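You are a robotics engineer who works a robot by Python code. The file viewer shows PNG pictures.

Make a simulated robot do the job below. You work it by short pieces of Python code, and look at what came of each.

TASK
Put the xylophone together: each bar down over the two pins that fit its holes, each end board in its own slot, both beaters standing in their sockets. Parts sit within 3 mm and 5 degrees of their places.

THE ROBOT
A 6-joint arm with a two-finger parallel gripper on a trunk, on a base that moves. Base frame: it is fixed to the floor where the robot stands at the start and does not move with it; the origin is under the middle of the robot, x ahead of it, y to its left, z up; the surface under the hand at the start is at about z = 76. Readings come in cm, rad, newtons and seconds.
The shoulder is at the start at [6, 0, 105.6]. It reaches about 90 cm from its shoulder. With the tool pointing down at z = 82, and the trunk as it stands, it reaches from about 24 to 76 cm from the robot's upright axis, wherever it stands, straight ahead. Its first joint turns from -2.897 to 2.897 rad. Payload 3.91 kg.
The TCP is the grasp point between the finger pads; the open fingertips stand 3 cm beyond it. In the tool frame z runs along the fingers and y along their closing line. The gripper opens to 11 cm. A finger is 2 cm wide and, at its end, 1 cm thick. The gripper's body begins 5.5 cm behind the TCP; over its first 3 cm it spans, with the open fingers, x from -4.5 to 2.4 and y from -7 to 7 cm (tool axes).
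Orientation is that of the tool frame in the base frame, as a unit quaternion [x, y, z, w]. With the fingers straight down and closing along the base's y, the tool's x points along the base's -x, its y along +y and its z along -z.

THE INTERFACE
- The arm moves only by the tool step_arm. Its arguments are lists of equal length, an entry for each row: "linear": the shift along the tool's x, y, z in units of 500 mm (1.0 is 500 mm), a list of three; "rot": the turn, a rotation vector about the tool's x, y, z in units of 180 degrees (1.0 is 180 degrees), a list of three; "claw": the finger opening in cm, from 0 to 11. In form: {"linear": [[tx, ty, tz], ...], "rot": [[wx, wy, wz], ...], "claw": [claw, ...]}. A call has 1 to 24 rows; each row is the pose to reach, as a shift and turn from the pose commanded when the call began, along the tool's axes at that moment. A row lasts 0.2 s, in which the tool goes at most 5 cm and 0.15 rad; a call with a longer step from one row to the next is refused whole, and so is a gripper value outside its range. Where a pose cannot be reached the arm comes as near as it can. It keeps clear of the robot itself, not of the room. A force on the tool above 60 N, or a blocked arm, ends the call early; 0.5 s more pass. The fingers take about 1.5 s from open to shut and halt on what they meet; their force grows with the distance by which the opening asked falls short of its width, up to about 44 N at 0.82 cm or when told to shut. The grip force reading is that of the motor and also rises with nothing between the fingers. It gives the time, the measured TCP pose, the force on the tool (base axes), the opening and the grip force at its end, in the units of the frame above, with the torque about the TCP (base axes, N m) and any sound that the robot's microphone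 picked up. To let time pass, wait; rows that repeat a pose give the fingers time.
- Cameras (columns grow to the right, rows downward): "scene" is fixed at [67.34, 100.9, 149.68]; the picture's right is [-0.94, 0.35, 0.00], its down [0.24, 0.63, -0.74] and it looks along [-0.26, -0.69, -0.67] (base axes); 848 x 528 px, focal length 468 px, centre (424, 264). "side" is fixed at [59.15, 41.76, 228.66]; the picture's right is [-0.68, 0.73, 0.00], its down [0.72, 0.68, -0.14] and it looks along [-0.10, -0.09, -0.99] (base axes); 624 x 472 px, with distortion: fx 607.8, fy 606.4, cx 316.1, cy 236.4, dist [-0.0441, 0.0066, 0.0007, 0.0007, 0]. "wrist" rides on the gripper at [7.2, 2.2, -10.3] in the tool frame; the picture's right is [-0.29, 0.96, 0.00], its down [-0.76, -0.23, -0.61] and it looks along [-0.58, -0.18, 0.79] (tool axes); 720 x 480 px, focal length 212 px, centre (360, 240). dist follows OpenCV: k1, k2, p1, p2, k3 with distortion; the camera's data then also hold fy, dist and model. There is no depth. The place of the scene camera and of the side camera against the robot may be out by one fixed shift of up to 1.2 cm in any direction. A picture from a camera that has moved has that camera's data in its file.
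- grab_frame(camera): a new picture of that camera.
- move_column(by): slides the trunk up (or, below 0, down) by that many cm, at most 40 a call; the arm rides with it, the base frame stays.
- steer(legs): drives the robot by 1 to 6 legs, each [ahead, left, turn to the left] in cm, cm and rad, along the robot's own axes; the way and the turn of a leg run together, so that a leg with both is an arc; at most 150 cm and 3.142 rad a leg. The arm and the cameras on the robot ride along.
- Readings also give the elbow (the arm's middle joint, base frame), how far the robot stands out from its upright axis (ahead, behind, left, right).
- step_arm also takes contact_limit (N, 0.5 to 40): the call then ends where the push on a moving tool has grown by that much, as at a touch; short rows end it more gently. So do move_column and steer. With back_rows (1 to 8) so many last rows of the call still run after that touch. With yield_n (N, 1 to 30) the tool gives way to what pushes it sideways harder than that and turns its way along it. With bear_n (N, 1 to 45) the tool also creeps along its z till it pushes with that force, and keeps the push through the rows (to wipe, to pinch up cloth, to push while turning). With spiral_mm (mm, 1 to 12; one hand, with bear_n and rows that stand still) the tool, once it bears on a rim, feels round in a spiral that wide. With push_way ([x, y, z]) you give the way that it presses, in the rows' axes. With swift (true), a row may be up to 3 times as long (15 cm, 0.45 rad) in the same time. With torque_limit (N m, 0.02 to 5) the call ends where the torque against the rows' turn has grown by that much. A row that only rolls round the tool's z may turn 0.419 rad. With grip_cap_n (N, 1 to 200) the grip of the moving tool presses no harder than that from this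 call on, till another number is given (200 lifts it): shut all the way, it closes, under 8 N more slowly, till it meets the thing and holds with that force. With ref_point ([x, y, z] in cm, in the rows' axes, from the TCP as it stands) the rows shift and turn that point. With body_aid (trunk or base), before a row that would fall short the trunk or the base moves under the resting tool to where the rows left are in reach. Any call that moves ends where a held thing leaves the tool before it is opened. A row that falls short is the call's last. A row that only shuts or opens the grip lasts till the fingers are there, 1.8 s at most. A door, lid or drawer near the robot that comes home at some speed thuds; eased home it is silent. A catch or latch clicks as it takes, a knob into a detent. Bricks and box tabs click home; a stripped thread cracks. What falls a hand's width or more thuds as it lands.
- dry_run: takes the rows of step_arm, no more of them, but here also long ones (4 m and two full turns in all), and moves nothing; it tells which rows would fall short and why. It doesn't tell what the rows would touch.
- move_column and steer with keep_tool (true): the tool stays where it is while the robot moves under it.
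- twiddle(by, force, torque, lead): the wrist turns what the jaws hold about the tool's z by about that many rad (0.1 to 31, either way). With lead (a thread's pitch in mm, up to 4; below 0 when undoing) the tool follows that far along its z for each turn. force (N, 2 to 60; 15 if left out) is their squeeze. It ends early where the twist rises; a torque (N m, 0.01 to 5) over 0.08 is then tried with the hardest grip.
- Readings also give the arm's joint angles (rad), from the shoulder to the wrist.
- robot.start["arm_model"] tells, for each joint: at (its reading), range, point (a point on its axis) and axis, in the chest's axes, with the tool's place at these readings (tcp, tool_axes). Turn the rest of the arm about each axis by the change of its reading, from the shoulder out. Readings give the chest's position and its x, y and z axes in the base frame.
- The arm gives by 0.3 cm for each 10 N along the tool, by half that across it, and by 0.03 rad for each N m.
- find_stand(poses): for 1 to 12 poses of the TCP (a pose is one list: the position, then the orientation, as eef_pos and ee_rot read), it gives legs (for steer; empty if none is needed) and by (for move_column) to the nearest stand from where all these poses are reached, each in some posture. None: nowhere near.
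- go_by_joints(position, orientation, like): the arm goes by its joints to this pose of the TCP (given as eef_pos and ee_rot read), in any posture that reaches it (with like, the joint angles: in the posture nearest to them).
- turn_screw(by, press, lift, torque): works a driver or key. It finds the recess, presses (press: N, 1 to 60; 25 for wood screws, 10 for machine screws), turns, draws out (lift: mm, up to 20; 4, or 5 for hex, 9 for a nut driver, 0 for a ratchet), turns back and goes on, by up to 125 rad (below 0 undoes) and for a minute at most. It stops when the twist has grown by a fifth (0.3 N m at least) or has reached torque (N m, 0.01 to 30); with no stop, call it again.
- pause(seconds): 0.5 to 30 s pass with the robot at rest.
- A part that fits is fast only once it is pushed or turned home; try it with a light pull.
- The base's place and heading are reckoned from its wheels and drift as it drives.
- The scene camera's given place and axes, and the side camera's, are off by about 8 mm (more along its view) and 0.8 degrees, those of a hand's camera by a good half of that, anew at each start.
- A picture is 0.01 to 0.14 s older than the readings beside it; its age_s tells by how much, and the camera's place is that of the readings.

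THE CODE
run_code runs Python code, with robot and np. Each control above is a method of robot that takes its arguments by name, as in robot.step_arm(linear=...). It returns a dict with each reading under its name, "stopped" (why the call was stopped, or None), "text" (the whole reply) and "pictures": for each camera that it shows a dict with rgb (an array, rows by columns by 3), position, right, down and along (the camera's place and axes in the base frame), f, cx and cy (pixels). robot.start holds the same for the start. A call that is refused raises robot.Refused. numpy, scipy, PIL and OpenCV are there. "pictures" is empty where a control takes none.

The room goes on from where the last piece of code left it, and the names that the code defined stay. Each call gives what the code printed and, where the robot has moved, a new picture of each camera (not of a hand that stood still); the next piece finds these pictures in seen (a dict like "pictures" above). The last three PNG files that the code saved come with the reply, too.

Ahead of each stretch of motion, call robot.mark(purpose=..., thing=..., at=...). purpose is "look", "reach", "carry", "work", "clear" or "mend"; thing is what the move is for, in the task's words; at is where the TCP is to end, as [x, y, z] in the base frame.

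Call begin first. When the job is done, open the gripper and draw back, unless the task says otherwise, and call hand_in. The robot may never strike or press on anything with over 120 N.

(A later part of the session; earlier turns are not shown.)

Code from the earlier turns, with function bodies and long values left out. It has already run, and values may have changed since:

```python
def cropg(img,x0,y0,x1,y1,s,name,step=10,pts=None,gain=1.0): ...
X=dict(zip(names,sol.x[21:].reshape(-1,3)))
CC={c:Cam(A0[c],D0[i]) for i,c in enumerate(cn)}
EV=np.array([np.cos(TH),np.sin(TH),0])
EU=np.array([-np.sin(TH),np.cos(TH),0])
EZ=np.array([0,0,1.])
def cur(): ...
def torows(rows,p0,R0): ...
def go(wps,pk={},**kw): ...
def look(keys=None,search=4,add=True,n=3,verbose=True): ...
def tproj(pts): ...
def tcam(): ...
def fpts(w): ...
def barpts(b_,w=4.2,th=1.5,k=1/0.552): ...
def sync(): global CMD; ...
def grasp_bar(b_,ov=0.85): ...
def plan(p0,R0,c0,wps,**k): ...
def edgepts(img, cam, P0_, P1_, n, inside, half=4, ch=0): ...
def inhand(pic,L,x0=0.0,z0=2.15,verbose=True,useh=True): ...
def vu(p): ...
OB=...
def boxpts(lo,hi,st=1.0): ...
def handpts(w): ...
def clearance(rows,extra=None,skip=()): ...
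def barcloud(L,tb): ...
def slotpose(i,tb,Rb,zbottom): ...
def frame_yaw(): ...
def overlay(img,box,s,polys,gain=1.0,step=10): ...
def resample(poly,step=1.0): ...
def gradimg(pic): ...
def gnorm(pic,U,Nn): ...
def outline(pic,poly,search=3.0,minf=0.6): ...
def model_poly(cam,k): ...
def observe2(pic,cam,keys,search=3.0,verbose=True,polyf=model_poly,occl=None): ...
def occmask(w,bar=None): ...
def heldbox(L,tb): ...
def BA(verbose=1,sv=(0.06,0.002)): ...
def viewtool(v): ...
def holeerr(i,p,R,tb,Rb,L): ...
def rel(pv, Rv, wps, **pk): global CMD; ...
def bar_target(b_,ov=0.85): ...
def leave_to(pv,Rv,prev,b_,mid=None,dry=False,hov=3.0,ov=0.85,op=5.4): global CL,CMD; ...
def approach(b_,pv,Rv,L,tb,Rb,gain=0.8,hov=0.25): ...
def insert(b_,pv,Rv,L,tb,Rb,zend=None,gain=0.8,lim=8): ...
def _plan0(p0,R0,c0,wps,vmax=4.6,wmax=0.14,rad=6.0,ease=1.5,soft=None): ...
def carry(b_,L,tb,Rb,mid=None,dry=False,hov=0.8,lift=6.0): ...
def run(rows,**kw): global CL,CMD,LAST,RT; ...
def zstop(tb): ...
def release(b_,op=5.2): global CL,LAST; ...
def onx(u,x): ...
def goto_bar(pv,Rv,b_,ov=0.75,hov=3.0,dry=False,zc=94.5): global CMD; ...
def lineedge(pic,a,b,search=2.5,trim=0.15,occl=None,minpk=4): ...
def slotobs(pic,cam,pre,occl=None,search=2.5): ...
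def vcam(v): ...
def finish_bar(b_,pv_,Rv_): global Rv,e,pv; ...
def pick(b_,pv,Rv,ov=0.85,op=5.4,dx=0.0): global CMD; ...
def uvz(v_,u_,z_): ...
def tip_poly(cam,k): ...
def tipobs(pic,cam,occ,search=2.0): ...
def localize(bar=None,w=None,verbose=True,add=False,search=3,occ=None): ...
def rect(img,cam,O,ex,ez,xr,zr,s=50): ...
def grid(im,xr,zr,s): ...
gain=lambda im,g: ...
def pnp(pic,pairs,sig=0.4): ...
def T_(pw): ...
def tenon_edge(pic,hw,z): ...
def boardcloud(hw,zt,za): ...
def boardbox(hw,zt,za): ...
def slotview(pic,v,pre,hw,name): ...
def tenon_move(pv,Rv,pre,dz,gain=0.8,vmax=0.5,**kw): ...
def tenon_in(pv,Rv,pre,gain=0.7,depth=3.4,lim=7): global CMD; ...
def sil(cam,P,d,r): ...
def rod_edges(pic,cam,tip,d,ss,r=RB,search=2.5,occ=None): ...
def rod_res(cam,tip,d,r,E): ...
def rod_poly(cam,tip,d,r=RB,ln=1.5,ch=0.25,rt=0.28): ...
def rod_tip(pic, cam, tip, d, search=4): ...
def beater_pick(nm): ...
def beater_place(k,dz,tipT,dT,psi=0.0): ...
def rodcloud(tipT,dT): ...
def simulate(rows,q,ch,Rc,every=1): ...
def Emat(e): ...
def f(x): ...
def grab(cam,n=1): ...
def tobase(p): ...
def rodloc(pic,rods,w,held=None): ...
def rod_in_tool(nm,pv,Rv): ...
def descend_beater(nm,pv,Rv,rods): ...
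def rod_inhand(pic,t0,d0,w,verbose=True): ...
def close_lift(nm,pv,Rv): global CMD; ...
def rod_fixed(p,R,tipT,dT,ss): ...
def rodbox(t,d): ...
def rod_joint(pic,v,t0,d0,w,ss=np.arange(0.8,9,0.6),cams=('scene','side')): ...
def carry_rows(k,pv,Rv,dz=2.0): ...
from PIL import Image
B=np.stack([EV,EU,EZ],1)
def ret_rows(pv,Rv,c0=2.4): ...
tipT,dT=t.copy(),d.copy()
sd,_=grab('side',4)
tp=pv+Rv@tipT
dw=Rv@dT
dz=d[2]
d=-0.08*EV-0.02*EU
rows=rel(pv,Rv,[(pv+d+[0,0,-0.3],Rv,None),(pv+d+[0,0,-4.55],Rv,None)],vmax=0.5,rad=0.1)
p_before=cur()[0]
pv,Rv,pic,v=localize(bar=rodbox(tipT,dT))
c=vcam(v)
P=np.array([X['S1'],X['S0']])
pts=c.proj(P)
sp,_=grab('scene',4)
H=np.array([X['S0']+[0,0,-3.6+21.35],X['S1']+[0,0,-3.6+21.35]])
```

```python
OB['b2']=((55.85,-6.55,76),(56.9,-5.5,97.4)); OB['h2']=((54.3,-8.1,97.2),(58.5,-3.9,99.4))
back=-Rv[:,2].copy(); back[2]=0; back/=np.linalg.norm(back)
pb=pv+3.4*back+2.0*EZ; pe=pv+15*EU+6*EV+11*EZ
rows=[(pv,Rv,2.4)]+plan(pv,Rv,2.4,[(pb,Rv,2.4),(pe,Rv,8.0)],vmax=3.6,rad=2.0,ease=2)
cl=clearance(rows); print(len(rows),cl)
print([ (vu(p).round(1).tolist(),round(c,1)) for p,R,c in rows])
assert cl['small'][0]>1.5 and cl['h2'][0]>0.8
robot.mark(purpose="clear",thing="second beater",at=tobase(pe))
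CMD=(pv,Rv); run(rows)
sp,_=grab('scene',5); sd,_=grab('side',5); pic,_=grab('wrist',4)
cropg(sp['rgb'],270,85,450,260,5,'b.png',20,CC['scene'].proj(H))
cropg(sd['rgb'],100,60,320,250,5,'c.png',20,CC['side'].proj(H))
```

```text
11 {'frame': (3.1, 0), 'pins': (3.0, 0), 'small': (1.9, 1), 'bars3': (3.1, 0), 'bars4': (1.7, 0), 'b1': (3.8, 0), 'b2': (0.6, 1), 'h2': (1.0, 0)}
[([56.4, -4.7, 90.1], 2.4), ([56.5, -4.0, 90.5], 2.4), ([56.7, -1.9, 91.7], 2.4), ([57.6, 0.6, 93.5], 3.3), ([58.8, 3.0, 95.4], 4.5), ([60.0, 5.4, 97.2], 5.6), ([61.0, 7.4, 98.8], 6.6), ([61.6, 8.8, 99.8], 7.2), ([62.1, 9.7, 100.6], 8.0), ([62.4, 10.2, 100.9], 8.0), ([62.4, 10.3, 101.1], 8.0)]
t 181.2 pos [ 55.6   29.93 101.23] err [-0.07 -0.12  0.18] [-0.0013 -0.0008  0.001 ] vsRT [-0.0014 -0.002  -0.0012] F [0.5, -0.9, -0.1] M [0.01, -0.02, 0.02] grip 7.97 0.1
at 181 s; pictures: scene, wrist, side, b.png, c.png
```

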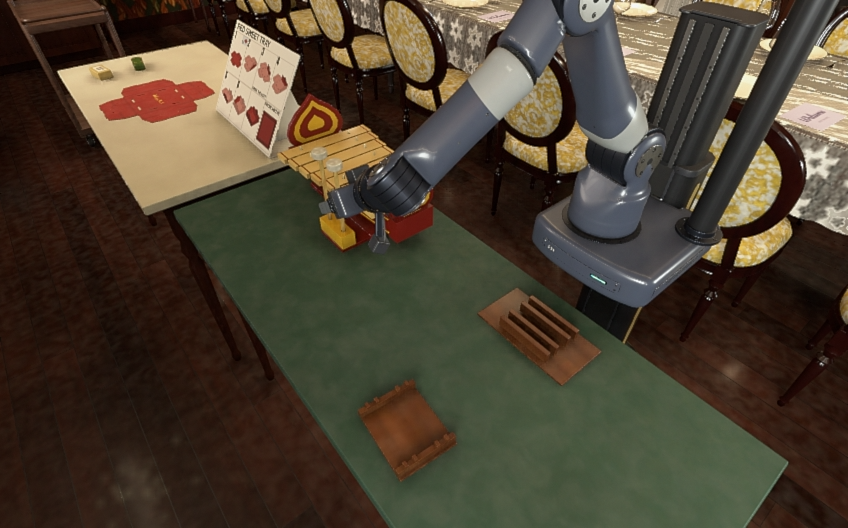

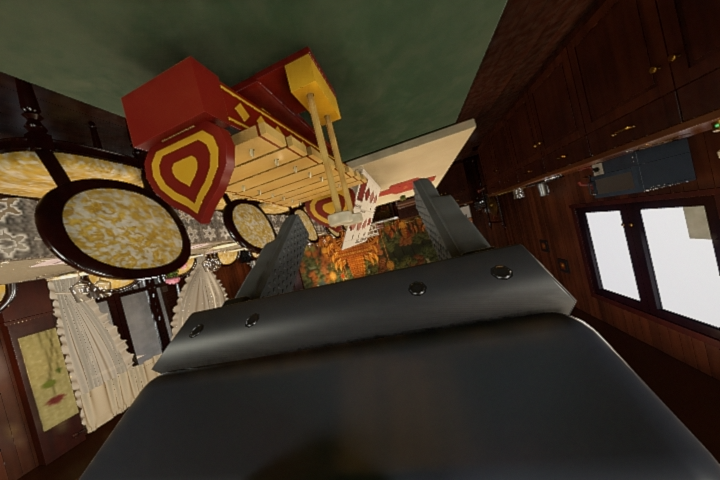

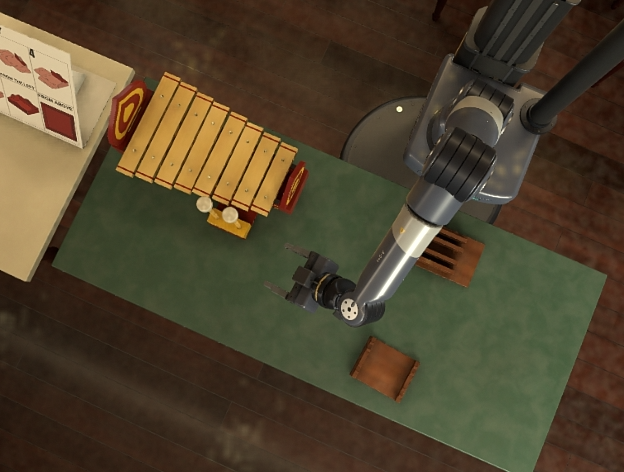

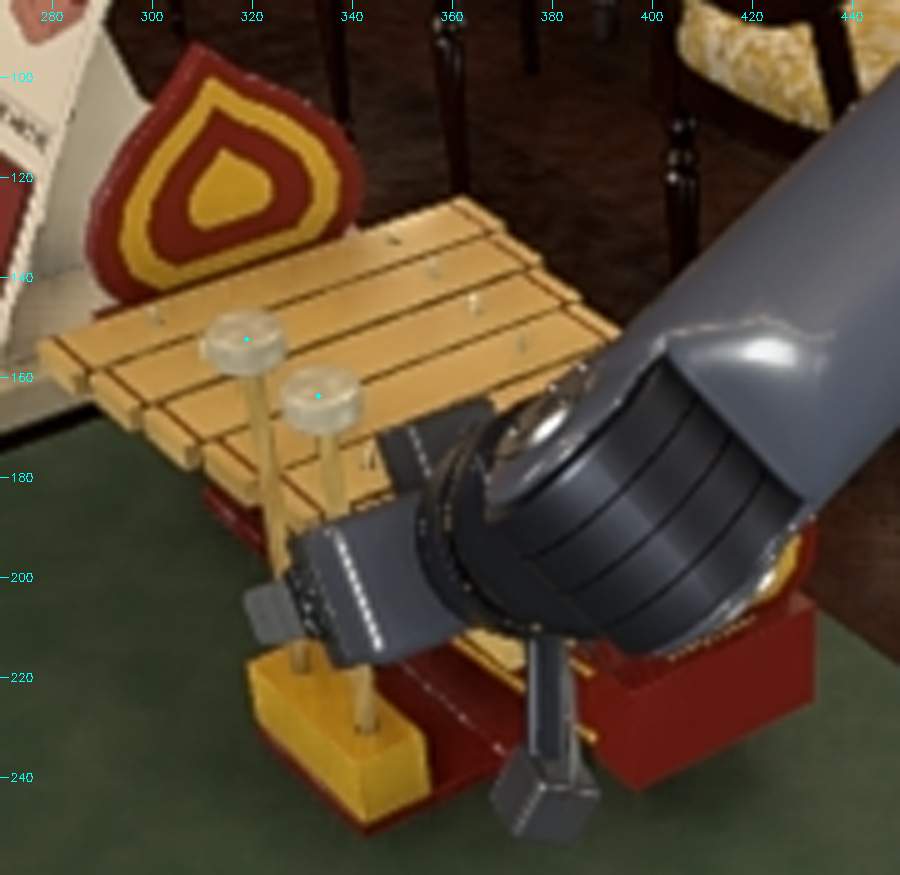

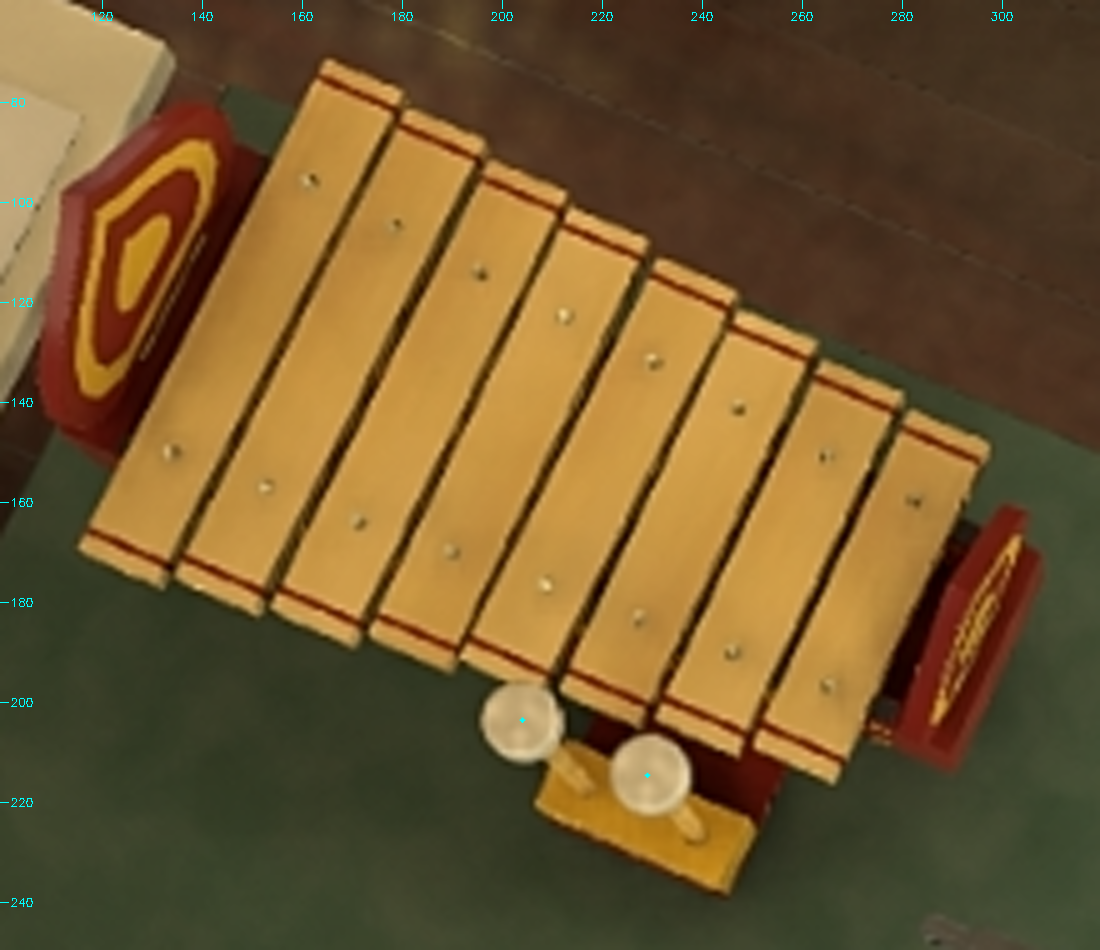

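```python
import cv2
w=np.rot90(pic['rgb'][40:260,110:390],2); Image.fromarray(cv2.resize(np.ascontiguousarray(w),None,fx=4,fy=4,interpolation=cv2.INTER_CUBIC)).save('a.png')
s0=robot.start['pictures']
Image.fromarray(np.vstack([s0['scene']['rgb'],sp['rgb'].astype(np.uint8)])).save('b.png')
Image.fromarray(np.hstack([s0['side']['rgb'],sd['rgb'].astype(np.uint8)])).save('c.png')
```

```text
at 181 s; pictures: a.png, b.png, c.png
```

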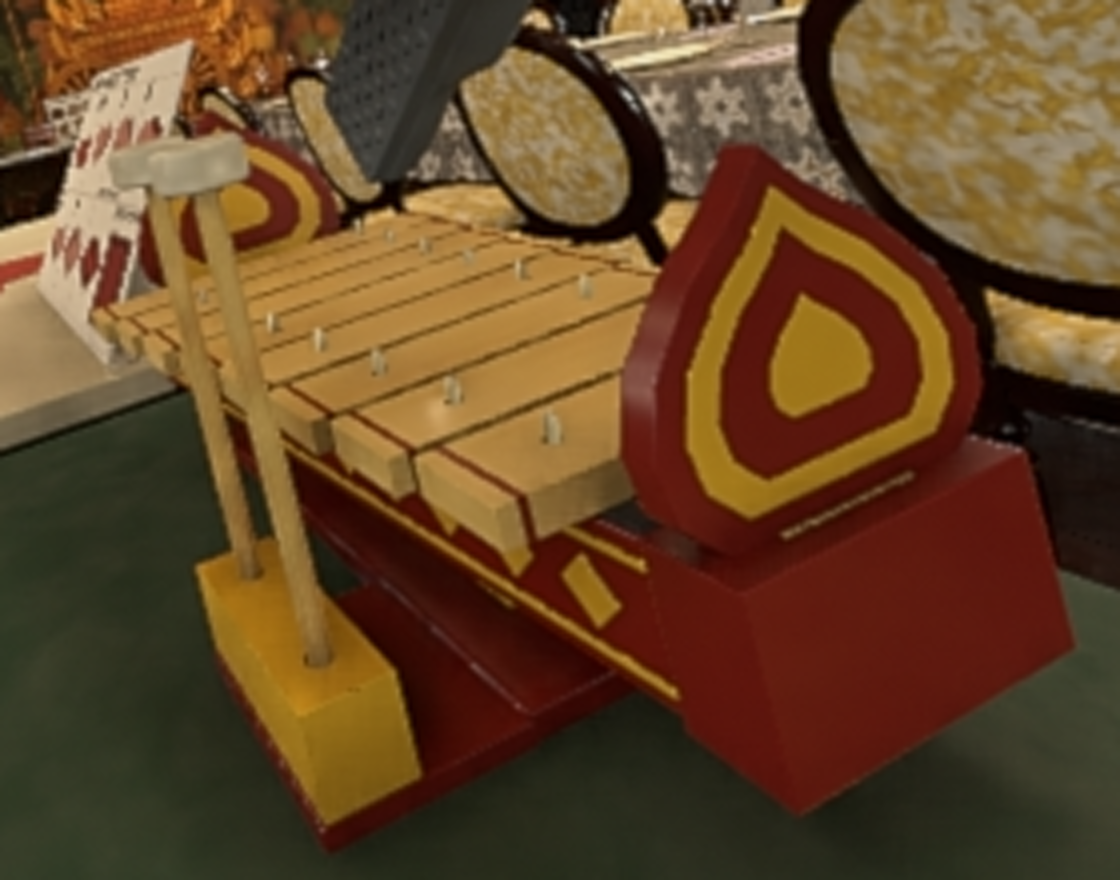

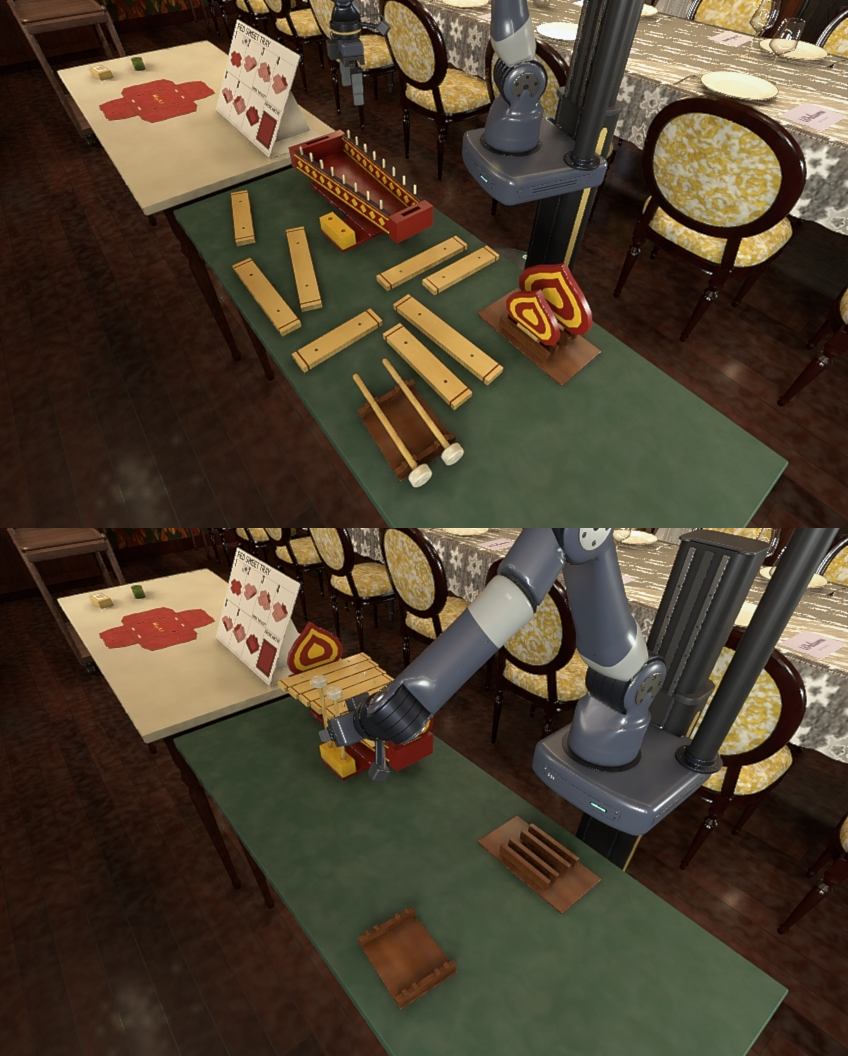

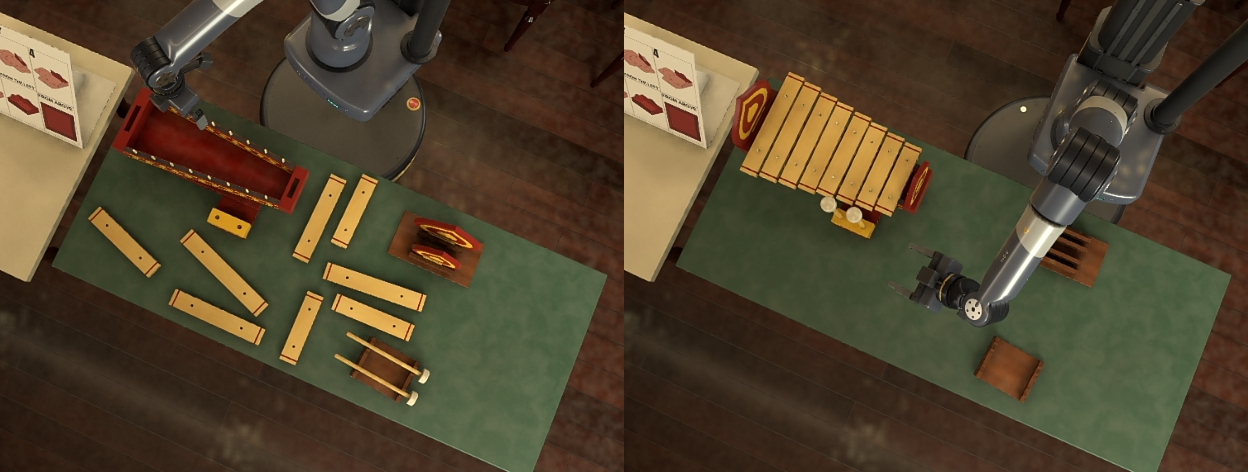

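Request:
hand_in()

```text
Handed in.
```

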